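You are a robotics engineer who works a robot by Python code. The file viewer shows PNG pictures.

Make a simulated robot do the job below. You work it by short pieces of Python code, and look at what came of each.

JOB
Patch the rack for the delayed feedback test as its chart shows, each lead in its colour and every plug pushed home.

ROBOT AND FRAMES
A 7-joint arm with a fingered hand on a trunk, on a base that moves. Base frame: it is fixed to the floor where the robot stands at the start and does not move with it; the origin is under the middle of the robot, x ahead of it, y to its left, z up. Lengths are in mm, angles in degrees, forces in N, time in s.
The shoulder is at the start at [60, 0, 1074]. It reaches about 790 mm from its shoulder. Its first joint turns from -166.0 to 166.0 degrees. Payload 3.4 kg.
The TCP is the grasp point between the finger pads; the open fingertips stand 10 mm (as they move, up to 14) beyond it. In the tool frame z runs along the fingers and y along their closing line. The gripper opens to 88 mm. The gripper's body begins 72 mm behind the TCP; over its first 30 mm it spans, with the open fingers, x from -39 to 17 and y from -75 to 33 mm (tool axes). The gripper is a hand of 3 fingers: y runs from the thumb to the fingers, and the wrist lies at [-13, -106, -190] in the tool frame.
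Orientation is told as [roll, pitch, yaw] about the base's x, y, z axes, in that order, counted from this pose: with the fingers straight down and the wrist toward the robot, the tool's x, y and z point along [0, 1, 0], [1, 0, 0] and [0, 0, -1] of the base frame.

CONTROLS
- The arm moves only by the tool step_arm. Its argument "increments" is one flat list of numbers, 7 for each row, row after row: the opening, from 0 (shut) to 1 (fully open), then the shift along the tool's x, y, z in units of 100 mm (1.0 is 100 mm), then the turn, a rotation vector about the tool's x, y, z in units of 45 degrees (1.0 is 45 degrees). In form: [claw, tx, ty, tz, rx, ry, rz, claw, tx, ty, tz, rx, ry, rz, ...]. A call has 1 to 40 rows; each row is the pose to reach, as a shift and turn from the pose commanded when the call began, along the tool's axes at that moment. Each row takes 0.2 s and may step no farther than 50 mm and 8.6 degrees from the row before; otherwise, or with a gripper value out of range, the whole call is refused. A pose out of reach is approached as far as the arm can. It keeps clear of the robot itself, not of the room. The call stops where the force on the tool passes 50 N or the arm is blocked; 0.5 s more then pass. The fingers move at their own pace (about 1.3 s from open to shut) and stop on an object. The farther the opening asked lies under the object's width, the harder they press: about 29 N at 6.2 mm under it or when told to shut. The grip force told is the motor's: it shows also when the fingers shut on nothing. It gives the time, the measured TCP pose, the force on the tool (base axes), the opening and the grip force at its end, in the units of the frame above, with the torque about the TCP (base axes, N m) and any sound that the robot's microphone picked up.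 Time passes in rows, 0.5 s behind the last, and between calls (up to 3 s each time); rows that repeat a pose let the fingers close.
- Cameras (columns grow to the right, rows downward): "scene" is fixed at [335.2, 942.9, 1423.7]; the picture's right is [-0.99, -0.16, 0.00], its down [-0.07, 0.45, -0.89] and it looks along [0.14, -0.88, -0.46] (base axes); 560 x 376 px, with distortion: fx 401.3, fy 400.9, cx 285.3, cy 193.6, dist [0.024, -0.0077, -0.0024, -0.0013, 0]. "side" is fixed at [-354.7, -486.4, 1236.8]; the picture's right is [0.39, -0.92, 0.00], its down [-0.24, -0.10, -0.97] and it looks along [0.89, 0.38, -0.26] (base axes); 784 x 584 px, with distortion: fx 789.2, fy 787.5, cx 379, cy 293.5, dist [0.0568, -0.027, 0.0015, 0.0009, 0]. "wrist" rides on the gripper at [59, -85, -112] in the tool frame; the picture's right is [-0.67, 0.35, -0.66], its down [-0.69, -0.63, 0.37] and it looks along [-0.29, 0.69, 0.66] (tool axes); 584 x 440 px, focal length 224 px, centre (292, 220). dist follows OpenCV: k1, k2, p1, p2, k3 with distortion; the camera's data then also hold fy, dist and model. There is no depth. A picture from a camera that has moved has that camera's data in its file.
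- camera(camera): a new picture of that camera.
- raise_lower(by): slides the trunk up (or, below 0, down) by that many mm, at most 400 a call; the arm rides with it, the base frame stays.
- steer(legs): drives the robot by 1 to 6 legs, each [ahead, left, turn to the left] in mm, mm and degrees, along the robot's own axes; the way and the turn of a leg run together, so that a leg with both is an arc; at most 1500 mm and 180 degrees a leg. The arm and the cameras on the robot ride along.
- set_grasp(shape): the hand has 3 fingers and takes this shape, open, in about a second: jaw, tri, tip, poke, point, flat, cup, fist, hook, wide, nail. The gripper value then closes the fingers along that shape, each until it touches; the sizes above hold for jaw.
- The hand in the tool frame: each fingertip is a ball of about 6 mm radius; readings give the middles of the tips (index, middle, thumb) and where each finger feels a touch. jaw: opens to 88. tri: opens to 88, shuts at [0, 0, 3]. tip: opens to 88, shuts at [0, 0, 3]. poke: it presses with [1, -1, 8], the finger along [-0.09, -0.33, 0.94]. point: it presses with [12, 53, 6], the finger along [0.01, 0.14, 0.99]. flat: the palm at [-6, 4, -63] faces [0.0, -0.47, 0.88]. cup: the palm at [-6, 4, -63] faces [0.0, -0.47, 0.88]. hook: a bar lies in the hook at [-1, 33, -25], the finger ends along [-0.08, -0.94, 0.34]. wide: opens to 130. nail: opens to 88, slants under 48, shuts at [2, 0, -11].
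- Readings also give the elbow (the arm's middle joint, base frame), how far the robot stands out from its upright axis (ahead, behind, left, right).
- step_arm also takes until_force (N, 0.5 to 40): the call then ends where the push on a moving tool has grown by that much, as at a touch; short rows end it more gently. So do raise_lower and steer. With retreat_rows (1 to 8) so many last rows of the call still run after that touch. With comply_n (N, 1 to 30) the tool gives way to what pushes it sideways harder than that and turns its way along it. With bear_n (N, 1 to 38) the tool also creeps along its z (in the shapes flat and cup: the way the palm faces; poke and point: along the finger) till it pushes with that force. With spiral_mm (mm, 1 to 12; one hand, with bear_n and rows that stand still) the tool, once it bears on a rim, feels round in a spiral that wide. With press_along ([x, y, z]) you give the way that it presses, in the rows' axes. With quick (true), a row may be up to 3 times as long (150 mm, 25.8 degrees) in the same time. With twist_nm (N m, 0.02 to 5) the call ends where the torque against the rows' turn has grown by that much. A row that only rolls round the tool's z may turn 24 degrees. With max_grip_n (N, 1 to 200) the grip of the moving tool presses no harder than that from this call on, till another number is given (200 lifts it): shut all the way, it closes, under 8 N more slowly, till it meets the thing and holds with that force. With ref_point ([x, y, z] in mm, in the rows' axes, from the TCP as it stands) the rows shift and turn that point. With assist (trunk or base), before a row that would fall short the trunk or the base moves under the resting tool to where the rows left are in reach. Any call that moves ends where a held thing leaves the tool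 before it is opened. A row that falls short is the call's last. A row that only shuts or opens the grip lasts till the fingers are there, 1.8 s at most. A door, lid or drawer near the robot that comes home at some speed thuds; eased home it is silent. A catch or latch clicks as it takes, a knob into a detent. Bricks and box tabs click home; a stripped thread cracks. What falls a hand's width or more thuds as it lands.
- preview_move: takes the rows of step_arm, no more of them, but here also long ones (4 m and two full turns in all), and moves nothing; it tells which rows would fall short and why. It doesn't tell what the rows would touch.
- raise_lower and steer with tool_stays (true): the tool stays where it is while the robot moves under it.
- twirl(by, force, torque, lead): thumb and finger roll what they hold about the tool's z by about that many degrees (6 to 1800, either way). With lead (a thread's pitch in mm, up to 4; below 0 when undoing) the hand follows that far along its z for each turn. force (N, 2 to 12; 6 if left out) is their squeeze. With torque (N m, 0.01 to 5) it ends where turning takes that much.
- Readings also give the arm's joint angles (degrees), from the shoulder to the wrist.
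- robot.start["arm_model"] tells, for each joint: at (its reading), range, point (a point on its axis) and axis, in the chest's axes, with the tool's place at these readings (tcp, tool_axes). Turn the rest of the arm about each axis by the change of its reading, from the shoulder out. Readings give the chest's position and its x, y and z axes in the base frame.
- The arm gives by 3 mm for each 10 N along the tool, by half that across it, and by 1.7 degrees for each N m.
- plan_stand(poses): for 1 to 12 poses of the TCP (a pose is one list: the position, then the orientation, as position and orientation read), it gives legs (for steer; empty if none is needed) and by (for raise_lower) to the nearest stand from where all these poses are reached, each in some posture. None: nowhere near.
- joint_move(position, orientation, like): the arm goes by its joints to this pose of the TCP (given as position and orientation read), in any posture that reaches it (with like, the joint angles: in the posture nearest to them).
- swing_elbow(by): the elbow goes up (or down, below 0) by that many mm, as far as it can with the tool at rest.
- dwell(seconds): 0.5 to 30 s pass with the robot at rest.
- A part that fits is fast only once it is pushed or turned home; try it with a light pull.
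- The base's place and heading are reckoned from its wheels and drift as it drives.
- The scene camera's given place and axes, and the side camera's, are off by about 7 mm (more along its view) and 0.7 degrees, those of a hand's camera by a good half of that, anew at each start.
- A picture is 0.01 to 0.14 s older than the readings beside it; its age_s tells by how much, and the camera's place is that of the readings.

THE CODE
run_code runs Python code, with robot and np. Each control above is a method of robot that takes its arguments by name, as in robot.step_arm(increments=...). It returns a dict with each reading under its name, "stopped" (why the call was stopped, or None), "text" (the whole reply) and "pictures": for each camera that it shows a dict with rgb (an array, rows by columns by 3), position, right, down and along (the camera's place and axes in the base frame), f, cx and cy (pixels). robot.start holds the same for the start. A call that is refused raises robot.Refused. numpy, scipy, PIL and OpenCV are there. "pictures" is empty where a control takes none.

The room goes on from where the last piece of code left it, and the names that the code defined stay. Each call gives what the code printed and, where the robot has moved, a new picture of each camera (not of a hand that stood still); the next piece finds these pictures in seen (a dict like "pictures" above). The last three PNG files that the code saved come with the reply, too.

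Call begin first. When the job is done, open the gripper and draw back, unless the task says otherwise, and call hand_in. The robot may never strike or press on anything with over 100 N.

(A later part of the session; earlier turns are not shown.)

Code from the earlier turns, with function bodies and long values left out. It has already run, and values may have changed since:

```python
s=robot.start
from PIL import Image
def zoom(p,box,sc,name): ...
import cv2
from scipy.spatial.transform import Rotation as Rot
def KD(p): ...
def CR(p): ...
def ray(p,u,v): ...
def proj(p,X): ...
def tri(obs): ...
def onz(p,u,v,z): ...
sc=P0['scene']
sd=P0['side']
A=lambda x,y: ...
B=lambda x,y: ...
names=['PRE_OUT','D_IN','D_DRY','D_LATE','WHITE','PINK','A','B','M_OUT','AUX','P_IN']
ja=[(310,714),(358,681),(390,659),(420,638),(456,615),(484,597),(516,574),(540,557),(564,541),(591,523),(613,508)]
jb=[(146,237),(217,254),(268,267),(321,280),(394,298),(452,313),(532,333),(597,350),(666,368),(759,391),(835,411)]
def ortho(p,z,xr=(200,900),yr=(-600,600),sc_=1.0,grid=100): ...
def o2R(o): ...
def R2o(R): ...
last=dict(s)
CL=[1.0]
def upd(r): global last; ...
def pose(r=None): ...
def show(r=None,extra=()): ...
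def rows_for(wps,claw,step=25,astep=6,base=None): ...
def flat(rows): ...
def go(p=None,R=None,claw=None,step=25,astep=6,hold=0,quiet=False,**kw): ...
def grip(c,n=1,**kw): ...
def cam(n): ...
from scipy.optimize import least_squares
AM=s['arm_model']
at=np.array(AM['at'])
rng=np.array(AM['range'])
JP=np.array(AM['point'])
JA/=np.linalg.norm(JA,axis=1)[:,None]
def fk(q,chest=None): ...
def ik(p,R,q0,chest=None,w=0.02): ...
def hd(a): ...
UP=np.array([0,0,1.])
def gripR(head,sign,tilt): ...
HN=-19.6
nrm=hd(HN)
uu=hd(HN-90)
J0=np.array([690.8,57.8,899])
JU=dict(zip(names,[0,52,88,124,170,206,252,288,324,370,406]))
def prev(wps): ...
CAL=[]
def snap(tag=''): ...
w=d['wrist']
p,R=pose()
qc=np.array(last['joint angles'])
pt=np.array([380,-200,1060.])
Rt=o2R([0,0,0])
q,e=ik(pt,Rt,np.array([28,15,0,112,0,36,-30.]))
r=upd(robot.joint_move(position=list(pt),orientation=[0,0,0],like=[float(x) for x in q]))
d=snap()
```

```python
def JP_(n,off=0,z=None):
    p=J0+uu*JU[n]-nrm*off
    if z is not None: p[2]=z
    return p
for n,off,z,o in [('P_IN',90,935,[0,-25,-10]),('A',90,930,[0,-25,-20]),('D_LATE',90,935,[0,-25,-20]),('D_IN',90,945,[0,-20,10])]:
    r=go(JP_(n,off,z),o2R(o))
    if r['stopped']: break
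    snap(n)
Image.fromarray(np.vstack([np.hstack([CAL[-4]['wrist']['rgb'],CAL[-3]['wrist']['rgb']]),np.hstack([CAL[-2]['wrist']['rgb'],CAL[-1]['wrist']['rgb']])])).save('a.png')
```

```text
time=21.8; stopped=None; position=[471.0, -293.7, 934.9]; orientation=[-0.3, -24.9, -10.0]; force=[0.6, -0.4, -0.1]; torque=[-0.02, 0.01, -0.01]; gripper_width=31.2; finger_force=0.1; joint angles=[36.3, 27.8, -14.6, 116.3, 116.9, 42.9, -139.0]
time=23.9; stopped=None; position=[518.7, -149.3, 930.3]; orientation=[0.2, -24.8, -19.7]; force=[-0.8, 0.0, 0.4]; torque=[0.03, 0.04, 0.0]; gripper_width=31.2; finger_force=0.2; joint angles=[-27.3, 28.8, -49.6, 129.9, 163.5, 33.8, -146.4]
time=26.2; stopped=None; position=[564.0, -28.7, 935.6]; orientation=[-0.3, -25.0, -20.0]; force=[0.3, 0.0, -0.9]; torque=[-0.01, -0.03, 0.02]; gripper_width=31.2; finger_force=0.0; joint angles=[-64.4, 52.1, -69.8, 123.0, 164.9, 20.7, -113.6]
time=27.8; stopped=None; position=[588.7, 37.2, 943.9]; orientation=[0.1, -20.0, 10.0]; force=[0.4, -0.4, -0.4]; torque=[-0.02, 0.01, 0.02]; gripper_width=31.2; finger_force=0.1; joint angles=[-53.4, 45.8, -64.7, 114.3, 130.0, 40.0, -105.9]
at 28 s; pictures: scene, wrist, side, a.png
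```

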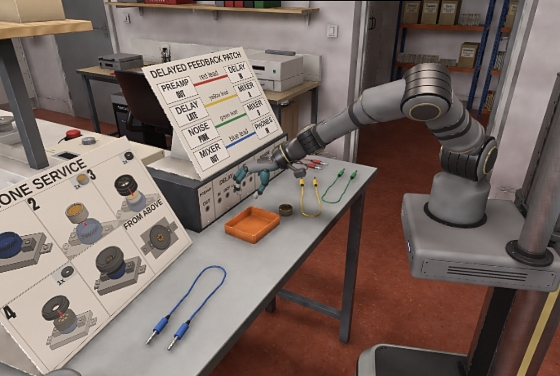

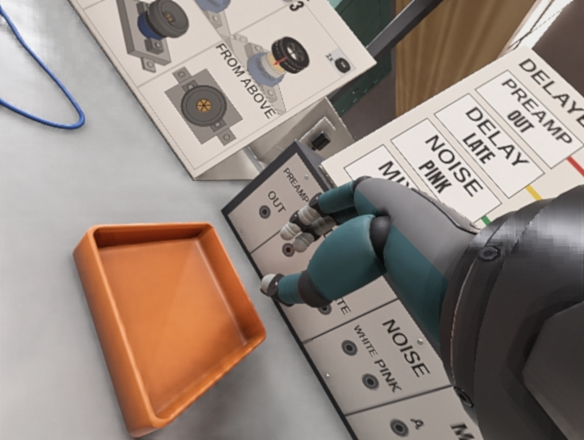

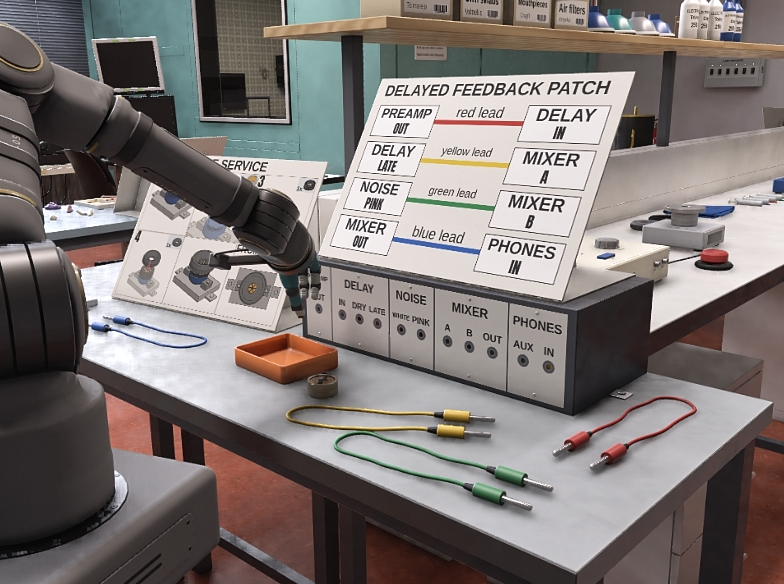

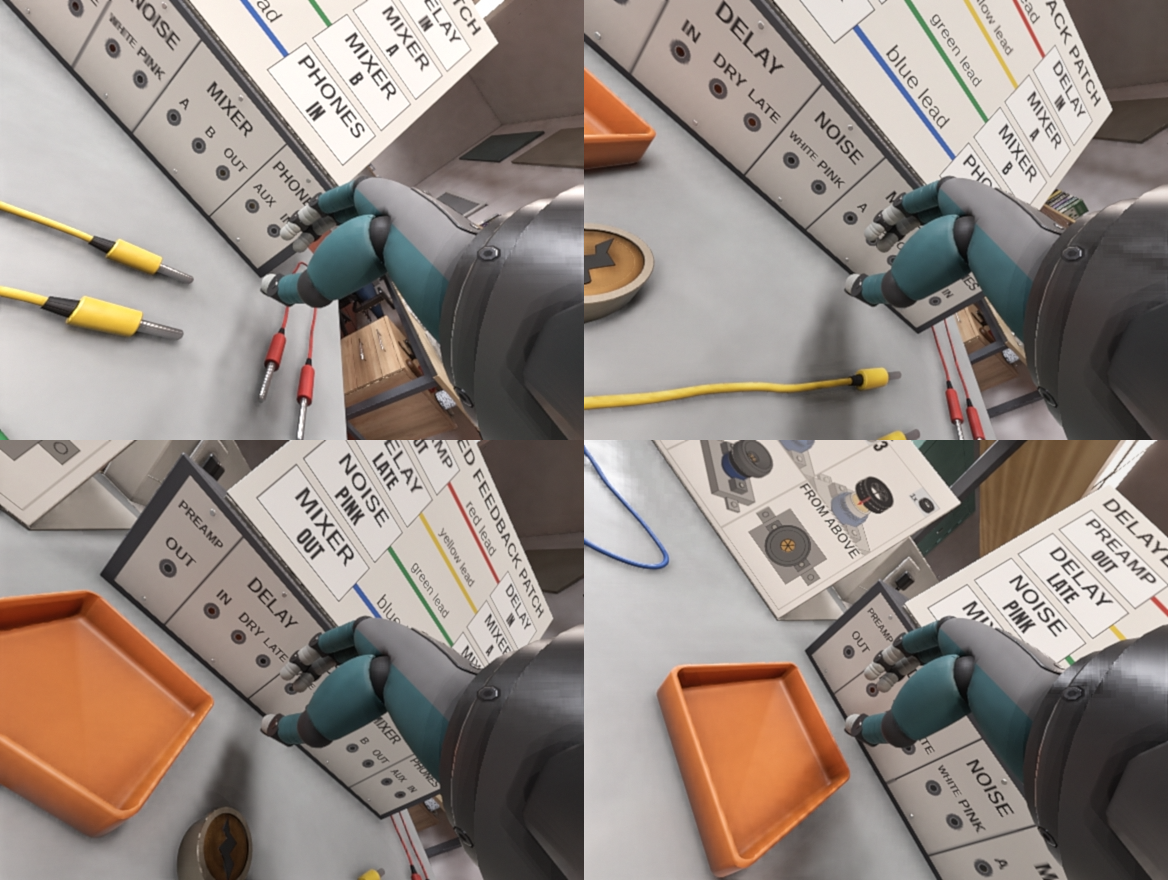

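```python
def jsim(q,n=7):
    qc=np.array(last['joint angles'])
    for t in np.linspace(0,1,n):
        a=fk(qc+(q-qc)*t); c=a[0]+a[1]@np.array([59,-85,-112]); print('  tcp',a[0],'cam',c,'wrist',a[2][5],'elbow',a[2][3])
def jmove(p,R,q0,sim=False,do=True):
    q,e=ik(np.array(p,float),R,np.array(q0,float)); print('ik',q,round(e,2))
    if sim: jsim(q)
    if do:
        r=upd(robot.joint_move(position=[float(x) for x in p],orientation=[float(x) for x in R2o(R)],like=[float(x) for x in q])); show(r); return r
go((500,0,1060),o2R([0,0,10]))
Rm=gripR(HN,-1,30); Rp=gripR(HN,1,30)
jmove(JP_('D_LATE',150,1040),Rm,[20,20,10,100,30,30,-110],sim=True,do=False)
```

```text
time=30.3; stopped=None; position=[501.0, 1.1, 1060.3]; orientation=[0.1, -0.3, 10.0]; force=[0.6, 0.5, 0.5]; torque=[-0.01, -0.01, -0.01]; gripper_width=31.2; finger_force=0.1; joint angles=[-75.1, 29.4, -96.3, 111.0, 61.9, 49.5, -56.2]
ik [  24.     4.4   10.4  114.5   54.5   42.3 -130.3] 0.01
  tcp [ 501.5    2.1 1059.7] cam [ 407.2   45.2 1171.4] wrist [ 398.8  -29.3 1249. ] elbow [ 125.9  113.6 1302. ]
  tcp [ 494.8  -11.9 1008.3] cam [ 403.5   19.3 1126.3] wrist [ 412.8  -53.2 1205.6] elbow [ 150.7   84.4 1305.9]
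  tcp [488.9 -15.5 979.6] cam [ 394.4   -0.6 1098.4] wrist [ 416.7  -70.4 1177.6] elbow [ 162.1   53.  1310.2]
  tcp [488.3 -13.4 973. ] cam [ 385.5  -16.2 1085.6] wrist [ 415.2  -80.8 1166.6] elbow [ 160.9   23.9 1315.2]
  tcp [493.2 -10.4 984.9] cam [ 379.6  -29.4 1084.9] wrist [ 410.3  -85.8 1171.5] elbow [ 149.7    1.4 1320.5]
  tcp [ 500.7   -9.  1009.6] cam [ 377.4  -41.6 1093.2] wrist [ 402.8  -85.8 1188.3] elbow [ 132.1  -11.8 1325.8]
  tcp [ 507.9   -8.7 1040. ] cam [ 378.5  -52.8 1107.5] wrist [ 393.4  -80.3 1210.7] elbow [ 112.4  -14.1 1330.4]
at 30 s; pictures: scene, wrist, side
```

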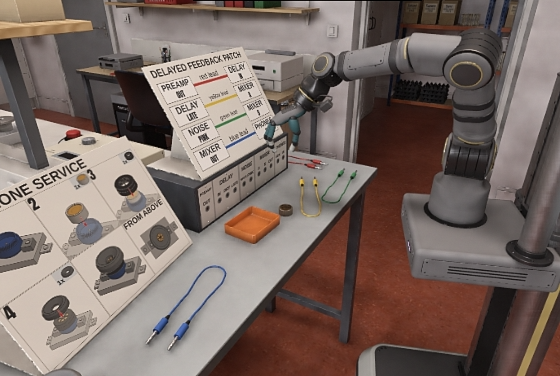

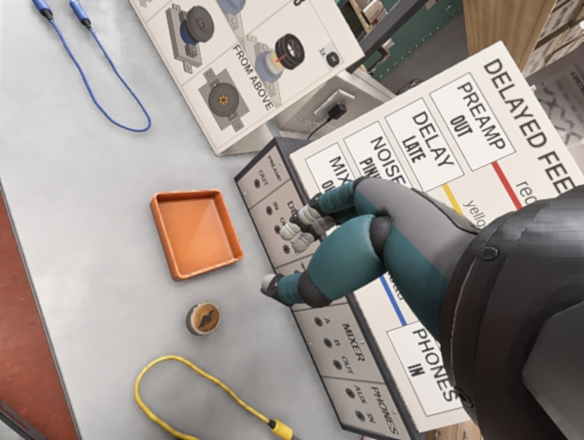

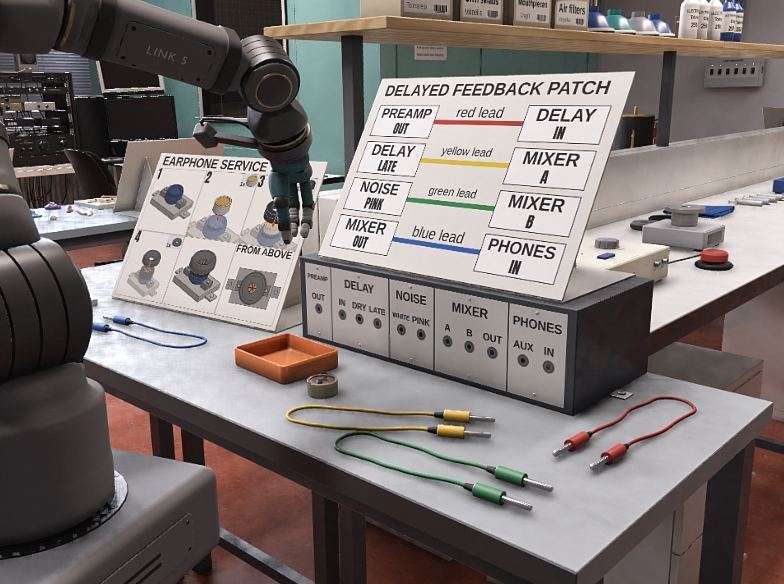

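```python
snap('hi')
jmove(JP_('D_LATE',150,1040),Rm,[20,20,10,100,30,30,-110]); snap('hi2')
for n,off,z in [('D_IN',70,925),('PINK',70,910),('M_OUT',70,915)]:
    r=go(JP_(n,off,z),Rm)
    if r['stopped']: break
    snap(n)
Image.fromarray(np.vstack([np.hstack([CAL[-4]['wrist']['rgb'],CAL[-3]['wrist']['rgb']]),np.hstack([CAL[-2]['wrist']['rgb'],CAL[-1]['wrist']['rgb']])])).save('a.png')
```

```text
ik [  24.     4.4   10.4  114.5   54.5   42.3 -130.3] 0.01
Traceback (most recent call last):
  File "code10", line 3, in <module>
    jmove(JP_('D_LATE',150,1040),Rm,[20,20,10,100,30,30,-110]); snap('hi2')
    ~~~~~^^^^^^^^^^^^^^^^^^^^^^^^^^^^^^^^^^^^^^^^^^^^^^^^^^^^^
  File "code9", line 10, in jmove
    r=upd(robot.joint_move(position=[float(x) for x in p],orientation=[float(x) for x in R2o(R)],like=[float(x) for x in q])); show(r); return r
          ~~~~~~~~~~~~~~~~^^^^^^^^^^^^^^^^^^^^^^^^^^^^^^^^^^^^^^^^^^^^^^^^^^^^^^^^^^^^^^^^^^^^^^^^^^^^^^^^^^^^^^^^^^^^^^^^^^
Refused: it found no way there; nothing moved
at 30 s; pictures: scene, wrist, side
```

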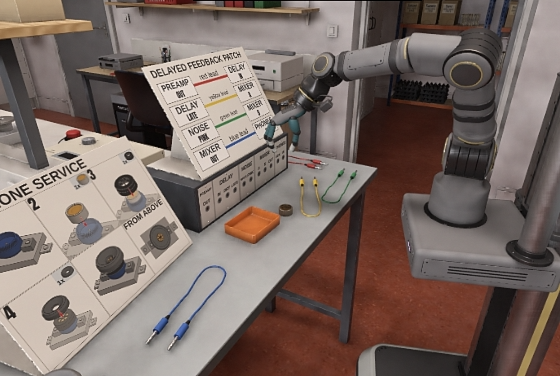

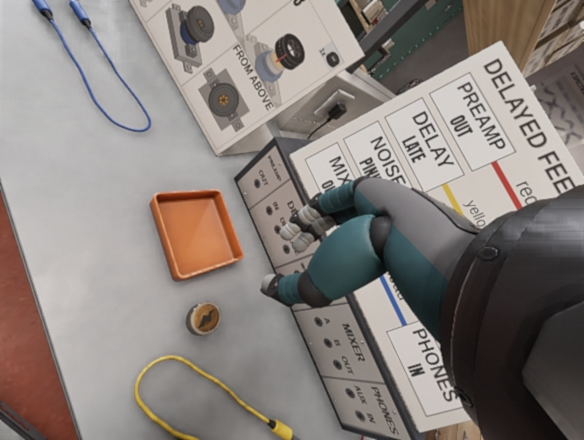

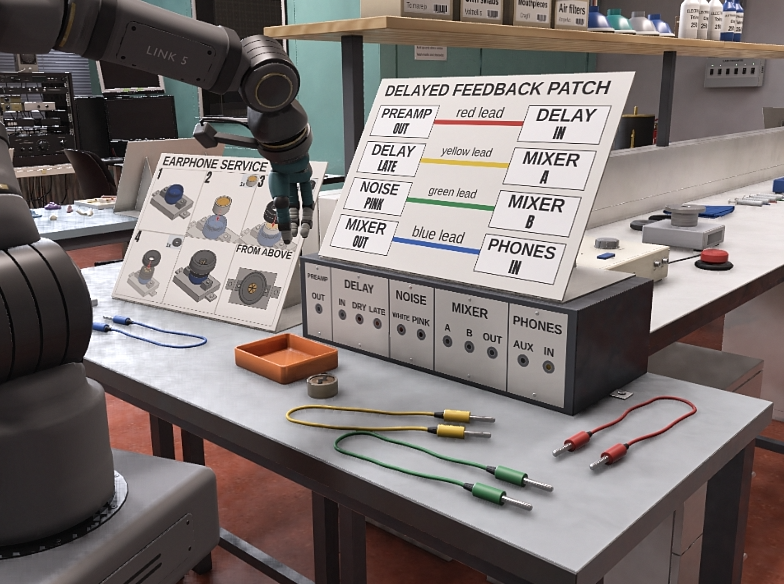

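```python
r=upd(robot.swing_elbow(by=60)); show(r,['elbow'])
go(JP_('D_LATE',150,1040),Rm); snap('hi2')
for n,off,z in [('D_IN',70,925),('PINK',70,910),('M_OUT',70,915)]:
    r=go(JP_(n,off,z),Rm)
    if r['stopped']: break
    snap(n)
Image.fromarray(np.vstack([np.hstack([CAL[-4]['wrist']['rgb'],CAL[-3]['wrist']['rgb']]),np.hstack([CAL[-2]['wrist']['rgb'],CAL[-1]['wrist']['rgb']])])).save('a.png')
```

```text
time=31.2; stopped=None; position=[501.2, 0.8, 1060.3]; orientation=[0.1, -0.3, 10.0]; force=[0.8, 0.1, 0.3]; torque=[0.02, 0.01, 0.01]; gripper_width=31.2; finger_force=0.0; joint angles=[-77.2, 14.7, -90.2, 111.0, 43.1, 39.3, -45.2]; elbow=[107.0, 55.3, 1325.3]
time=34.1; stopped=None; position=[507.7, -7.1, 1039.3]; orientation=[-30.0, 0.0, 70.4]; force=[-0.6, -0.6, 0.7]; torque=[0.01, 0.01, -0.01]; gripper_width=31.2; finger_force=0.0; joint angles=[-47.7, 9.9, -65.2, 114.5, 65.3, 49.1, -136.0]
time=36.5; stopped=None; position=[606.9, 29.7, 925.4]; orientation=[-29.9, 0.0, 70.4]; force=[-0.2, -0.5, 0.3]; torque=[-0.05, -0.01, -0.01]; gripper_width=31.2; finger_force=0.1; joint angles=[-29.6, 43.8, -46.2, 95.9, 94.5, 51.6, -146.1]
time=38.4; stopped=None; position=[555.1, -112.6, 910.5]; orientation=[-30.0, -0.1, 70.4]; force=[0.5, -0.2, -1.2]; torque=[0.0, 0.02, 0.0]; gripper_width=31.2; finger_force=0.0; joint angles=[-12.6, 46.3, -49.5, 99.3, 93.8, 67.1, -161.0]
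time=40.0; stopped=None; position=[515.6, -222.8, 915.7]; orientation=[-30.0, -0.1, 70.4]; force=[0.8, -0.6, 0.3]; torque=[0.0, 0.02, 0.0]; gripper_width=31.2; finger_force=0.1; joint angles=[4.4, 51.4, -51.0, 90.7, 89.6, 79.5, -165.3]
at 40 s; pictures: scene, wrist, side, a.png
```

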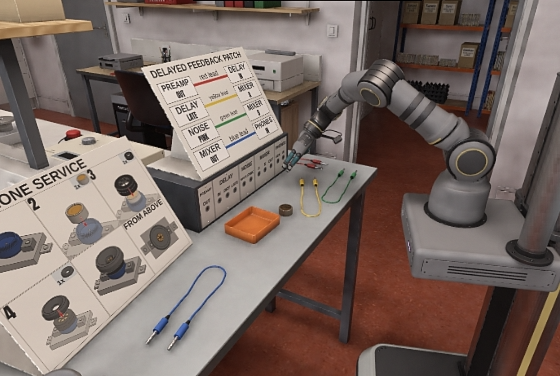

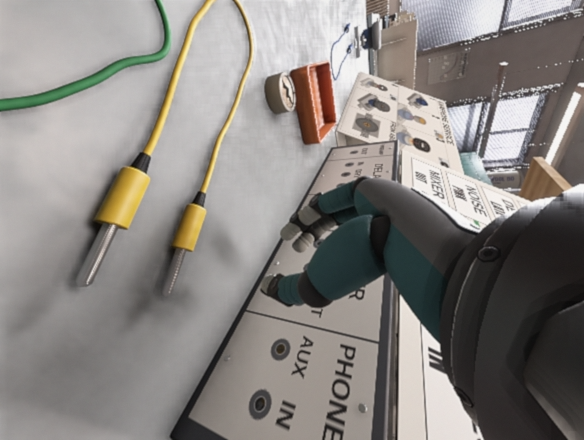

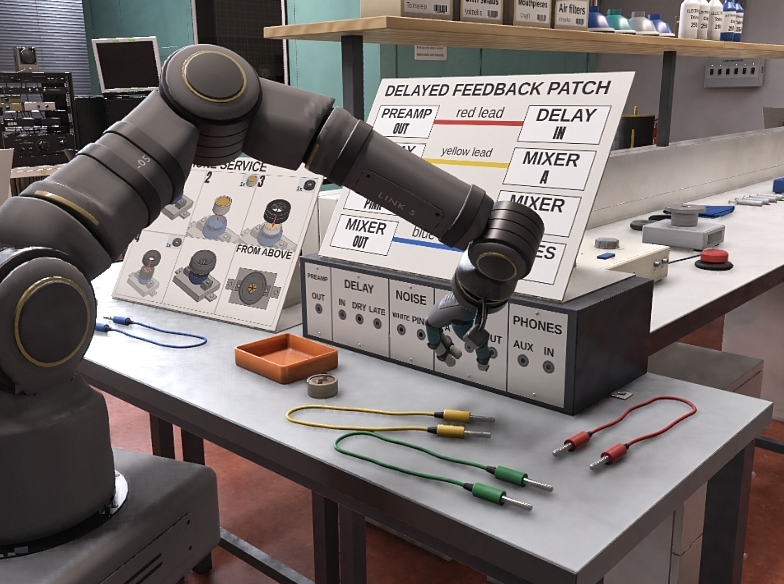

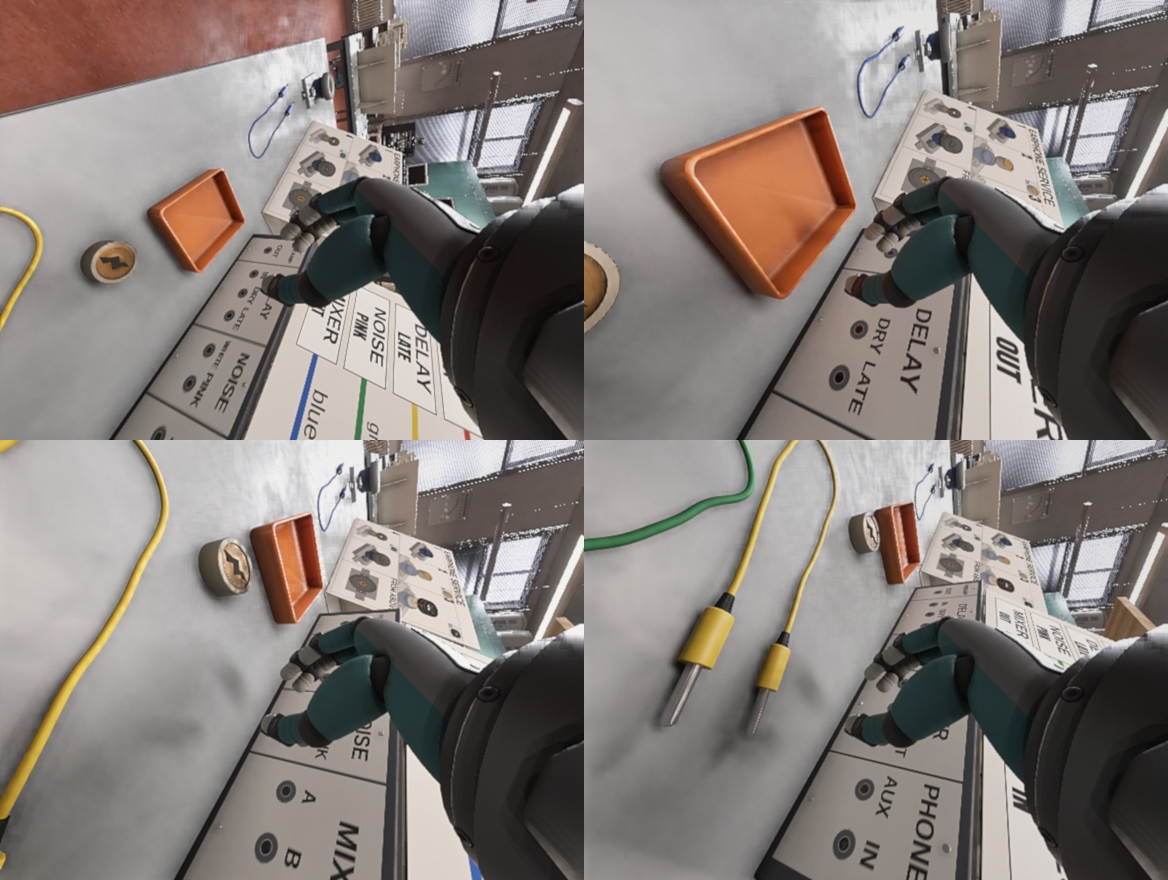

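```python
go(JP_('M_OUT',140,1040),Rm)
go(JP_('M_OUT',140,1040),o2R([0,0,-20]))
go(JP_('M_OUT',140,1040),Rp); snap('hi3')
for n,off,z in [('P_IN',70,910),('A',70,905),('PINK',70,920)]:
    r=go(JP_(n,off,z),Rp)
    if r['stopped']: break
    snap(n)
Image.fromarray(np.vstack([np.hstack([CAL[-4]['wrist']['rgb'],CAL[-3]['wrist']['rgb']]),np.hstack([CAL[-2]['wrist']['rgb'],CAL[-1]['wrist']['rgb']])])).save('a.png')
```

```text
time=42.5; stopped=None; position=[451.7, -200.7, 1037.9]; orientation=[-30.3, 0.4, 70.4]; force=[-0.1, 0.0, 0.6]; torque=[-0.01, -0.01, 0.01]; gripper_width=31.2; finger_force=0.1; joint angles=[-10.9, 27.8, -67.5, 103.3, 73.0, 82.6, -158.2]
time=46.1; stopped=None; position=[451.0, -199.0, 1042.4]; orientation=[0.0, 0.3, -20.0]; force=[0.2, -0.2, 0.6]; torque=[0.02, -0.01, 0.01]; gripper_width=31.2; finger_force=0.0; joint angles=[-46.2, 39.9, -98.0, 113.6, 72.5, 53.6, -59.0]
time=49.8; stopped=None; position=[448.0, -201.3, 1039.0]; orientation=[30.2, -0.3, -109.7]; force=[0.1, -0.3, 0.5]; torque=[-0.01, -0.03, 0.0]; gripper_width=31.2; finger_force=0.0; joint angles=[-55.9, 82.1, -109.0, 118.3, 64.6, 57.1, 56.1]
time=51.7; stopped=None; position=[490.6, -300.4, 908.6]; orientation=[29.9, 0.5, -109.7]; force=[0.1, 0.1, 0.5]; torque=[-0.02, 0.01, 0.01]; gripper_width=31.2; finger_force=0.0; joint angles=[-34.0, 85.5, -86.7, 105.7, 81.7, 40.0, 51.0]
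time=54.0; stopped=None; position=[539.0, -155.3, 904.8]; orientation=[29.8, 0.1, -109.5]; force=[-0.4, 0.5, -0.8]; torque=[0.0, -0.02, -0.02]; gripper_width=31.2; finger_force=0.0; joint angles=[-53.2, 95.6, -91.1, 101.6, 70.0, 52.4, 79.9]
time=54.9; stopped=None; position=[553.5, -114.6, 920.7]; orientation=[30.1, -0.4, -109.6]; force=[0.4, 0.2, 0.3]; torque=[0.01, 0.05, 0.02]; gripper_width=31.2; finger_force=0.1; joint angles=[-56.3, 95.7, -93.9, 96.9, 64.8, 57.9, 87.4]
at 55 s; pictures: scene, wrist, side, a.png
```

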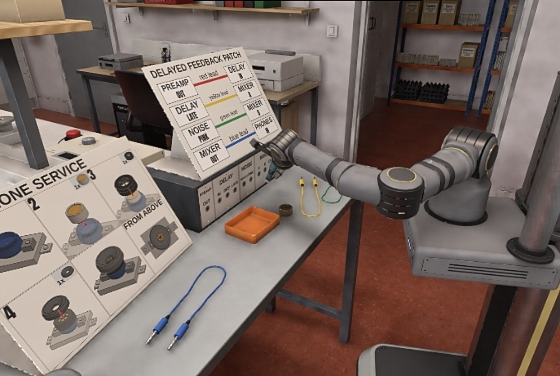

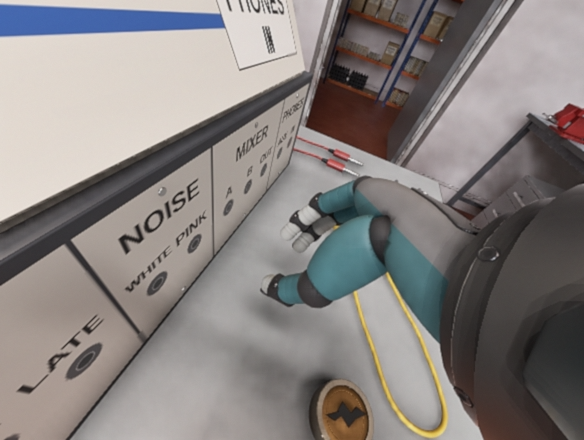

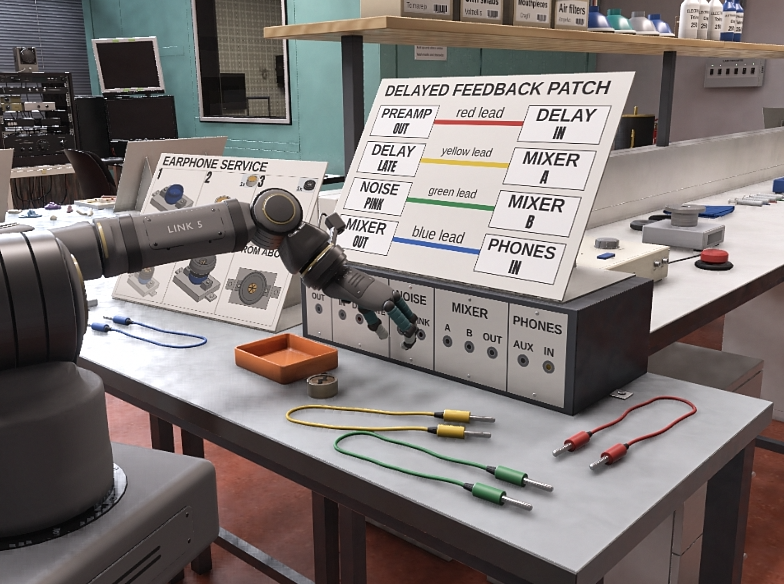

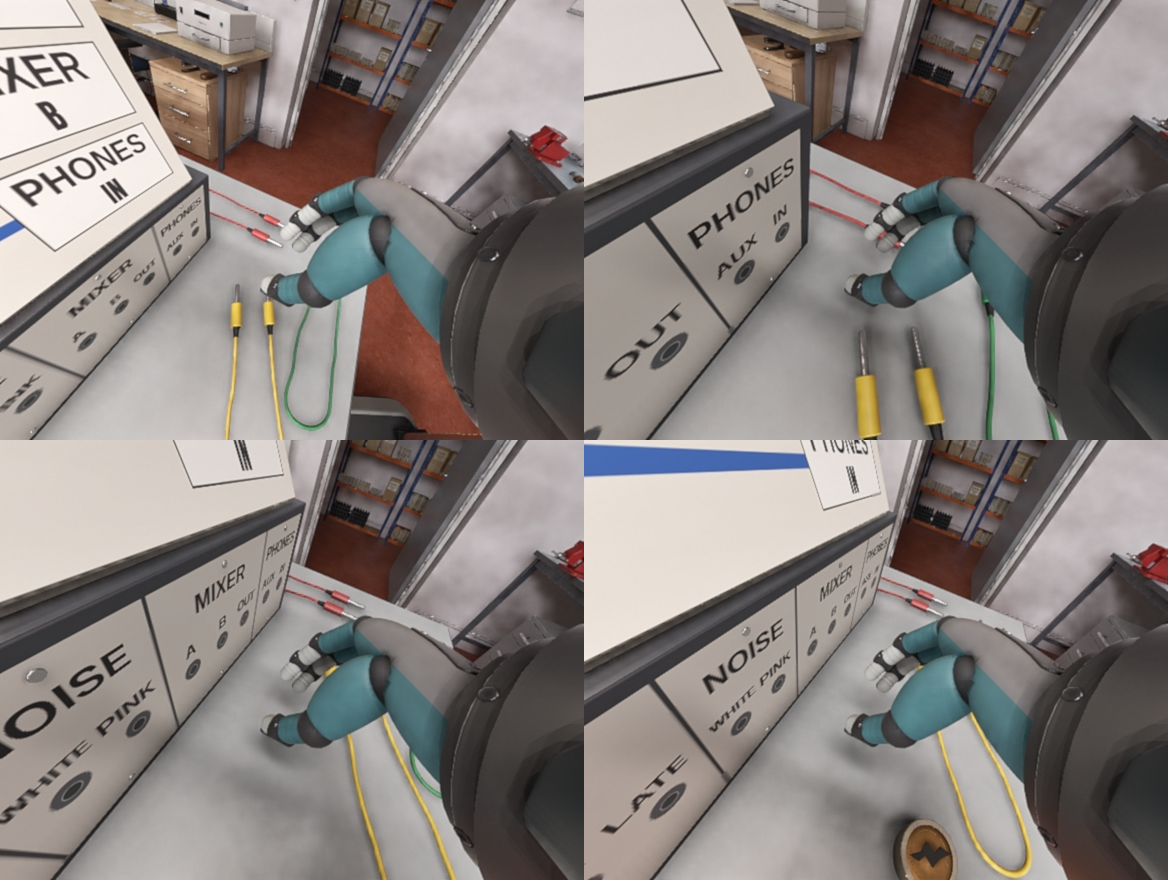

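```python
def planeview(p,O,ex,ey,xr,yr,sc_):
    xs=np.arange(xr[0],xr[1],1/sc_); ys=np.arange(yr[0],yr[1],1/sc_)
    X,Y=np.meshgrid(xs,ys)
    Pw=O+X[...,None]*ex+Y[...,None]*ey
    c=(Pw.reshape(-1,3)-p['position'])@CR(p).T
    K,D=KD(p)
    zc=np.maximum(c[:,2],1e-3); a=c[:,0]/zc;b=c[:,1]/zc; r2=a*a+b*b
    k=1+D[0]*r2+D[1]*r2*r2
    u=(a*k+2*D[2]*a*b+D[3]*(r2+2*a*a))*K[0,0]+K[0,2]; v=(b*k+D[2]*(r2+2*b*b)+2*D[3]*a*b)*K[1,1]+K[1,2]
    u[(c[:,2]<=0)|(r2>5)]=-10
    return np.ascontiguousarray(cv2.remap(p['rgb'],u.reshape(X.shape).astype('f4'),v.reshape(X.shape).astype('f4'),cv2.INTER_CUBIC))
strips=[planeview(d['wrist'],J0,uu,-UP,(-40,450),(-20,20),2.5) for d in CAL]
strips.append(planeview(sd,J0,uu,-UP,(-40,450),(-20,20),2.5))
im=np.vstack(strips)
for n in names:
    x=int((JU[n]+40)*2.5); im[::4,x]=(255,0,0)
im[50::100,::4]=(255,0,0)
Image.fromarray(im).save('a.png'); print(len(CAL),[d['tag'] for d in CAL])
```

```text
15 ['', '', 'P_IN', 'A', 'D_LATE', 'D_IN', 'hi', 'hi2', 'D_IN', 'PINK', 'M_OUT', 'hi3', 'P_IN', 'A', 'PINK']
at 55 s; pictures: a.png
```

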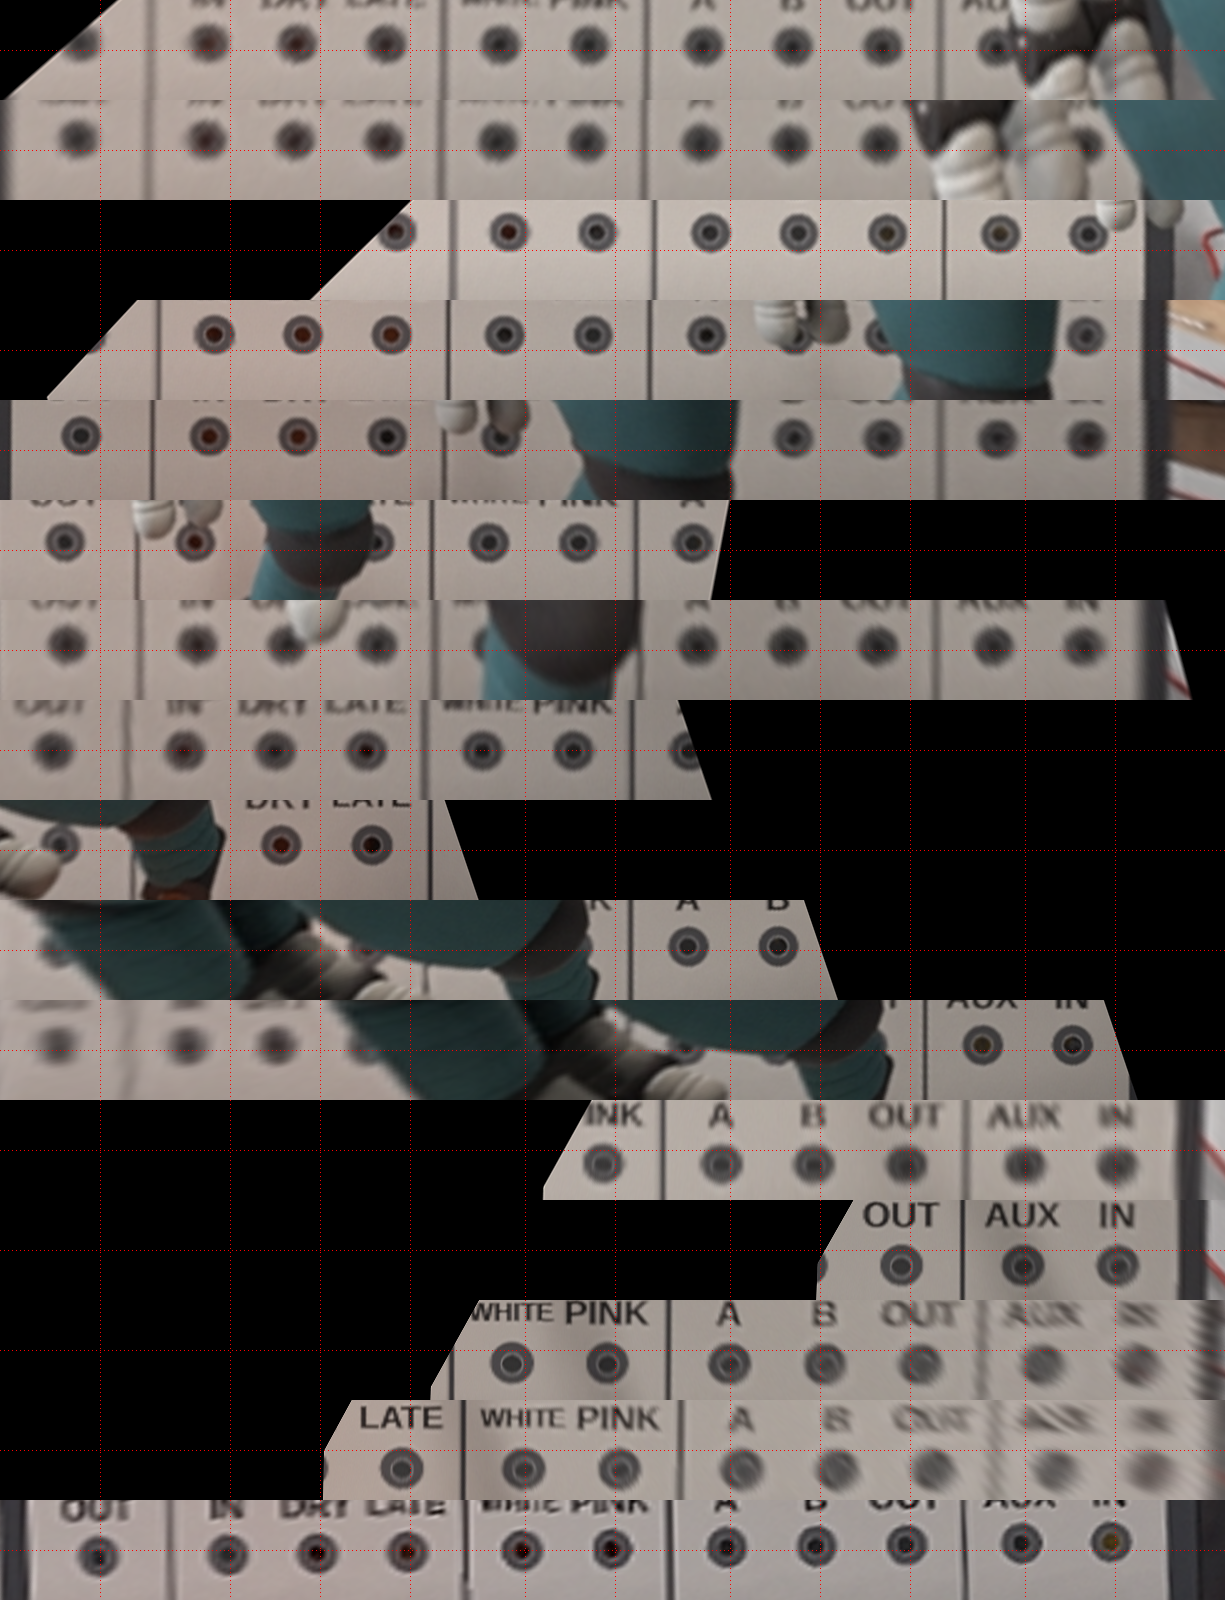

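```python
valid={0:range(1,9),1:range(0,9),2:range(4,10),3:[1,2,3,4,5,6,10],4:[0,1,2,3,7,8,9,10],5:[0,4,5,6],6:[0,1,3,6,7,8,9,10],7:range(6),8:[2,3],9:[6,7],10:[1,2,9,10],11:range(5,11),12:[8,9,10],13:range(4,10),14:range(3,9)}
def findring(p,C,search=15,ex=None,rad=7.7):
    ex=uu if ex is None else ex
    S=4; h=search+12
    im=planeview(p,C,ex,-UP,(-h,h+.01),(-h,h+.01),S).astype('f4').mean(2)
    g=np.arange(-11*S,11*S+1)/S; rr=np.hypot(*np.meshgrid(g,g))
    T=np.clip((rr-rad)/1.5,-1,1).astype('f4'); M=((rr>4.5)&(rr<10.5)).astype('f4')
    T=(T-(T*M).sum()/M.sum())*M
    res=cv2.matchTemplate(np.log(im+20),T,cv2.TM_CCORR)
    j,i=np.unravel_index(res.argmax(),res.shape)
    def sub(a,b,c): return 0.5*(a-c)/(a-2*b+c)
    di=sub(*res[j,i-1:i+2]) if 0<i<res.shape[1]-1 else 0; dj=sub(*res[j-1:j+2,i]) if 0<j<res.shape[0]-1 else 0
    du=(i+di)/S+11-h; dv=(j+dj)/S+11-h
    return proj(p,C+ex*du-UP*dv),du,dv,res.max()/np.abs(T).sum()
offs={0:(-10,-2),1:(-11,-4),2:(-8,-7),3:(-8,-6),4:(-10,-5),5:(-14,-3),6:(-13,-2),7:(-18,0),8:(-16,-2),9:(-17,-2),10:(-17,-2),11:(-2,6),12:(-1,6),13:(2,5),14:(6,7)}
OBS=[]
for v,js in valid.items():
    for j in js:
        uv,du,dv,q_=findring(CAL[v]['wrist'],J0+uu*(JU[names[j]]+offs[v][0])-UP*offs[v][1],search=6)
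        OBS.append((v,j,uv))
        if abs(du)>4.5 or abs(dv)>3: print('chk',v,j,du,dv)
def tm(w,pz):  # mount of the wrist camera in the tool frame
    p,R=pz; return R.T@(w['position']-p), CR(w)@R
mt=[tm(d['wrist'],d['pose']) for d in CAL]
print(np.array([m[0] for m in mt]))
MT=np.mean([m[0] for m in mt],0); MR=Rot.from_matrix([m[1] for m in mt]).mean().as_matrix()
def wcam(w,x,dp=np.zeros(6)):
    Rc=CR(w); Rt=Rc.T@MR; p=w['position']-Rt@MT
    Rt=Rot.from_rotvec(np.radians(dp[3:])).as_matrix()@Rt; p=p+dp[:3]
    Rn=Rot.from_rotvec(np.radians(x[3:6])).as_matrix()@MR@Rt.T
    o=dict(w); o.update(position=p+Rt@(MT+x[:3]),right=Rn[0],down=Rn[1],along=Rn[2]); 
    if len(x)>6: o['f']=w['f']*(1+x[6]/100)
    return o
def jacks(y):
    U=np.r_[0,y[5:15]]; return y[:3]+U[:,None]*(hd(y[3]-90)+UP*y[4]/1000)
def res(x):
    y=x[7:22]; Jk=jacks(y); dps=x[22:].reshape(-1,6); out=[]
    cams=[wcam(CAL[v]['wrist'],x[:7],dps[v]) for v in range(len(dps))]
    for v in range(len(dps)):
        js=[o for o in OBS if o[0]==v]
        out.append(((proj(cams[v],Jk[[o[1] for o in js]])-np.array([o[2] for o in js]))/0.25).ravel())
    out+= [x[:3]/4,x[3:6]/.5,[x[6]/.05],[y[4]/2],(dps[:,:3]/.5).ravel(),(dps[:,3:]/.15).ravel()]
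    return np.concatenate(out)
x0=np.r_[np.zeros(7),J0,HN,0,[JU[n] for n in names[1:]],np.zeros(6*15)]
f=least_squares(res,x0,loss='soft_l1'); X=f.x
np.set_printoptions(precision=2)
print('mount',X[:7],'panel',X[7:22]); print('rms px',np.sqrt(np.mean(f.fun[:2*len(OBS)]**2))*.25); print(X[22:].reshape(-1,6))
print('sd',np.sqrt(np.diag(np.linalg.inv(f.jac.T@f.jac)))[:12])
```

```text
chk 13 4 -7.0 -0.018993830308318138
chk 13 5 -5.258708500303328 0.11461127549409866
chk 13 9 4.737823986448348 0.7417809395119548
chk 14 3 -7.0 -0.035749416798353195
chk 14 4 -6.677448958158493 0.2870565392076969
[[  59.2  -85.7 -111.9]
 [  60.   -85.1 -113.1]
 [  58.1  -86.4 -113. ]
 [  58.3  -84.8 -113. ]
 [  58.   -86.  -112.5]
 [  59.8  -86.5 -113. ]
 [  60.2  -87.  -113.8]
 [  60.3  -86.3 -113.6]
 [  59.7  -86.2 -113.2]
 [  59.   -84.3 -111.4]
 [  59.2  -85.3 -112. ]
 [  59.6  -85.1 -113.6]
 [  58.1  -85.5 -114.4]
 [  59.4  -86.1 -114.9]
 [  58.9  -86.4 -113. ]]
mount [ 1.63 -6.33 -6.69  0.06 -0.03  0.23  0.01] panel [689.74  69.66 905.63 -19.8    4.3   52.47  88.43 124.79 170.36 206.42 252.69 288.57 324.66 370.53 406.17]
rms px 0.12866907975520744
[[-0.01 -0.06  0.19  0.01 -0.06  0.06]
 [-0.59 -0.45  0.07 -0.04  0.06  0.06]
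 [-0.08  0.33 -0.13 -0.07  0.05  0.14]
 [-0.28  0.24 -0.1  -0.02  0.04 -0.02]
 [ 0.04  0.17  0.09 -0.08  0.01  0.12]
 [ 0.58 -0.62  0.29 -0.07 -0.05 -0.06]
 [ 0.07 -0.63 -0.86  0.1   0.03 -0.06]
 [ 0.56  0.01 -0.08  0.01 -0.07 -0.03]
 [-0.21  1.2  -0.51  0.06  0.03  0.02]
 [-0.1  -0.02  0.13 -0.   -0.01 -0.01]
 [-0.07  0.08 -0.06  0.06 -0.01  0.03]
 [ 0.17 -0.2   0.18 -0.05 -0.08 -0.06]
 [ 0.13  0.15 -0.09  0.04 -0.   -0.07]
 [-0.27 -0.94 -0.14 -0.    0.02 -0.07]
 [ 0.18  2.07  2.63  0.27 -0.14  0.07]]
sd [0.41 0.44 1.47 0.1  0.1  0.09 0.05 1.01 0.56 1.32 0.13 1.55]
at 55 s; pictures: none, as the robot has not moved
```

```python
for it in range(2):
    Jk=jacks(X[7:22]); dps=X[22:].reshape(-1,6); OBS=[]
    for v,js in valid.items():
        c=wcam(CAL[v]['wrist'],X[:7],dps[v])
        for j in js:
            uv,du,dv,q_=findring(c,Jk[j],search=4,ex=hd(X[10]-90)); OBS.append((v,j,uv))
    f=least_squares(res,X,loss='soft_l1'); X=f.x
print('mount',X[:7],'panel',X[7:22]); print('rms px',np.sqrt(np.mean(f.fun[:2*len(OBS)]**2))*.25); print(X[22:].reshape(-1,6)[-4:])
def tpose(w):
    Rt=CR(w).T@MR; return w['position']-Rt@MT,Rt
def overlay(p,box,sc_,pts=(),circ=(),lines=()):
    im=np.array(Image.fromarray(p['rgb']).crop(box).resize((int((box[2]-box[0])*sc_),int((box[3]-box[1])*sc_)),Image.LANCZOS))
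    T=lambda P:tuple(int(round(a)) for a in ((proj(p,P)-box[:2]+.5)*sc_-.5)*16)
    for P,col in pts: cv2.circle(im,T(P),2*16,col,-1,cv2.LINE_AA,4)
    for P,r_,col in circ:
        dz=(P-p['position'])@p['along']; cv2.circle(im,T(P),int(r_*p['f']/dz*sc_*16),col,1,cv2.LINE_AA,4)
    for P,Q,col in lines: cv2.line(im,T(P),T(Q),col,1,cv2.LINE_AA,4)
    return im
d=CAL[12]; w=d['wrist']; p,R=tpose(w); tips=[p+R@t for t in d['tips']]
i1=overlay(w,(240,190,340,320),6,circ=[(t,6,(255,0,0)) for t in tips]); i2=overlay(wcam(w,X[:7]),(240,190,340,320),6,circ=[(t,6,(255,0,0)) for t in tips])
Image.fromarray(np.hstack([i1,i2])).save('a.png')
ims=[]
for d in [CAL[i] for i in (0,1,2,4,6,7,10,11,12,13)]:
    p,R=tpose(d['wrist']); tips=[p+R@t for t in d['tips']]; c=proj(d['side'],p).astype(int)
    ims.append(overlay(d['side'],(c[0]-35,c[1]-40,c[0]+35,c[1]+30),4,circ=[(t,6,(255,0,0)) for t in tips]))
Image.fromarray(np.vstack([np.hstack(ims[:5]),np.hstack(ims[5:])])).save('b.png')
```

```text
mount [ 1.49 -6.97 -4.99 -0.11 -0.15  0.21 -0.  ] panel [689.56  69.63 905.08 -19.68   2.72  52.3   88.21 124.35 170.34 206.36 252.5  288.32 324.44 370.35 406.04]
rms px 0.0532216149565988
[[ 0.26  0.02  0.13  0.01 -0.09 -0.01]
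 [ 0.12  0.12  0.02  0.04 -0.02 -0.06]
 [-0.26 -1.46 -0.62  0.01  0.04 -0.06]
 [ 0.62  0.21  0.26 -0.02 -0.03 -0.07]]
at 55 s; pictures: a.png, b.png
```

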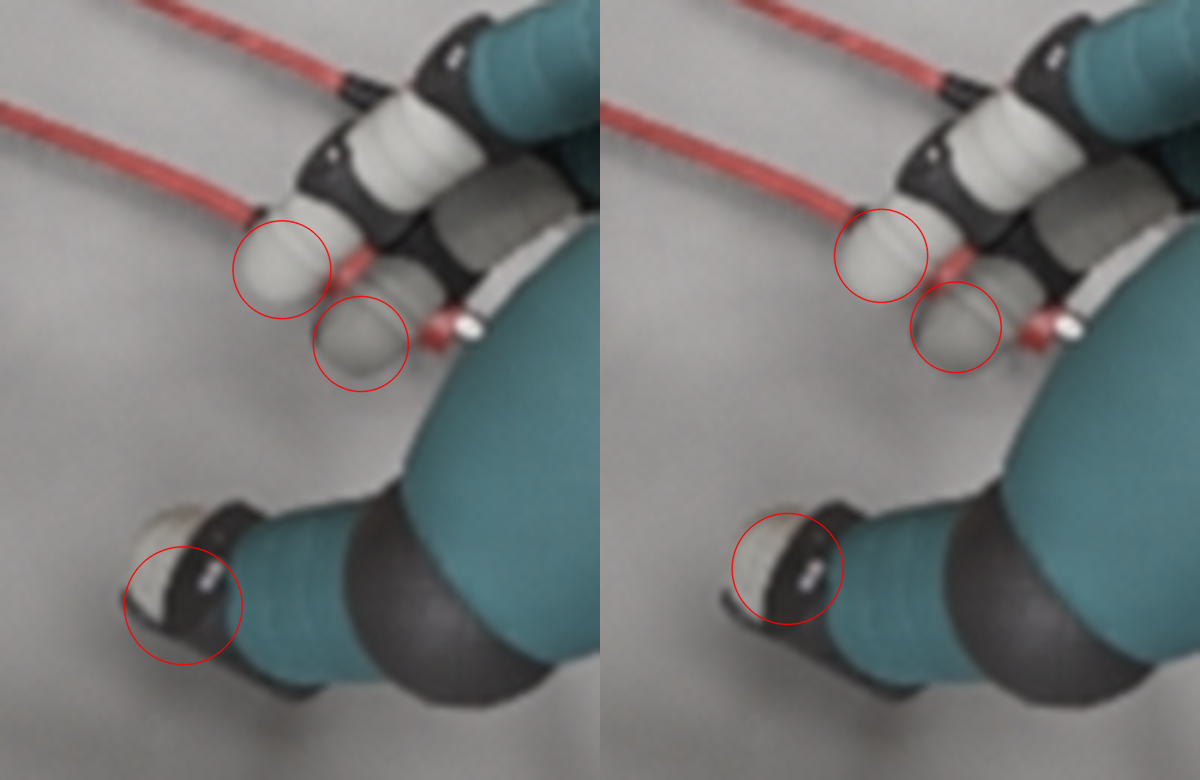

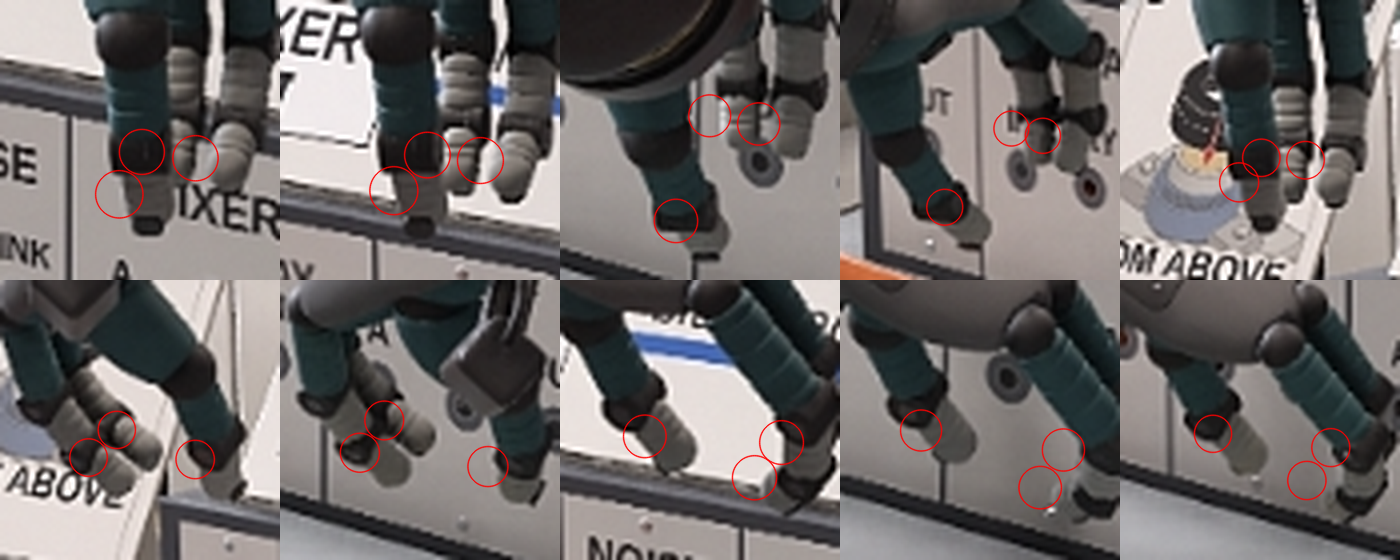

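```python
XM=X[:7].copy(); JK=jacks(X[7:22]); HN=X[10]; nrm=hd(HN); uu=hd(HN-90); J0=JK[0].copy(); JU={n:(JK[i]-J0)@uu for i,n in enumerate(names)}
JK=dict(zip(names,JK)); dps=X[22:].reshape(-1,6)
WC=[wcam(CAL[v]['wrist'],XM,dps[v]) for v in range(15)]
def fcam(p,x):
    Rn=Rot.from_rotvec(np.radians(x[3:6])).as_matrix()@CR(p); o=dict(p); o.update(position=p['position']+x[:3],right=Rn[0],down=Rn[1],along=Rn[2]); return o
# side observations
so=[(JK[n],np.array(B(*b)[1:]),.3) for n,b in zip(names,jb)]
tilev=(0,1,2,4,6,7,10,11,12,13)
picks={0:[(2,146,210),(1,229,172)],1:[(2,421,210),(1,511,178)],2:[(2,707,235),(1,790,140)],3:[(2,972,225),(1,1071,152)],4:[(2,1265,205),(1,1335,186)],5:[(0,113,473),(1,142,450),(2,224,478)],6:[(0,392,468),(1,416,436),(2,518,488)],7:[(2,676,455)],8:[(2,956,445)],9:[(2,1246,455)]}
for t,l in picks.items():
    d=CAL[tilev[t]]; p,R=tpose(d['wrist']); c=proj(d['side'],p).astype(int)
    for k,x,y in l: so.append((p+R@d['tips'][k],np.array([c[0]-35+(x-280*(t%5)+.5)/4-.5,c[1]-40+(y-280*(t//5)+.5)/4-.5]),1.))
def fitcam(p,ob):
    def r_(x):
        c=fcam(p,x); return np.r_[np.concatenate([(proj(c,P)-uv)/s_ for P,uv,s_ in ob]),x[:3]/8,x[3:]/.7]
    f=least_squares(r_,np.zeros(6),loss='soft_l1'); print(f.x,np.abs(f.fun).max(),np.sqrt(np.mean(f.fun**2))); return f.x
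XS=fitcam(sd,so)
XC=fitcam(sc,[(JK[n],np.array(A(*a)[1:]),.3) for n,a in zip(names,ja)])
def C_(p,n):
    return wcam(p,XM) if n=='wrist' else fcam(p,XS if n=='side' else XC)
zt=859
im1=ortho(WC[0],zt,(280,560),(-460,-180),3.5,50); im2=ortho(WC[1],zt,(280,560),(-460,-180),3.5,50)
Image.fromarray(np.hstack([im1,im2])).save('a.png')
im1=ortho(WC[2],zt,(400,520),(-300,-170),5,50); im2=ortho(WC[10],zt,(400,520),(-300,-170),5,50);im3=ortho(WC[12],zt,(400,520),(-300,-170),5,50)
Image.fromarray(np.hstack([im1,im2,im3])).save('b.png')
```

```text
[-0.39  3.21 -1.29 -0.41  0.34 -0.58] 1.780842158607669 0.6277447606188415
[ 0.89  1.16  0.27  0.04  0.07 -0.06] 0.8193328788401762 0.367580132849957
at 55 s; pictures: a.png, b.png
```

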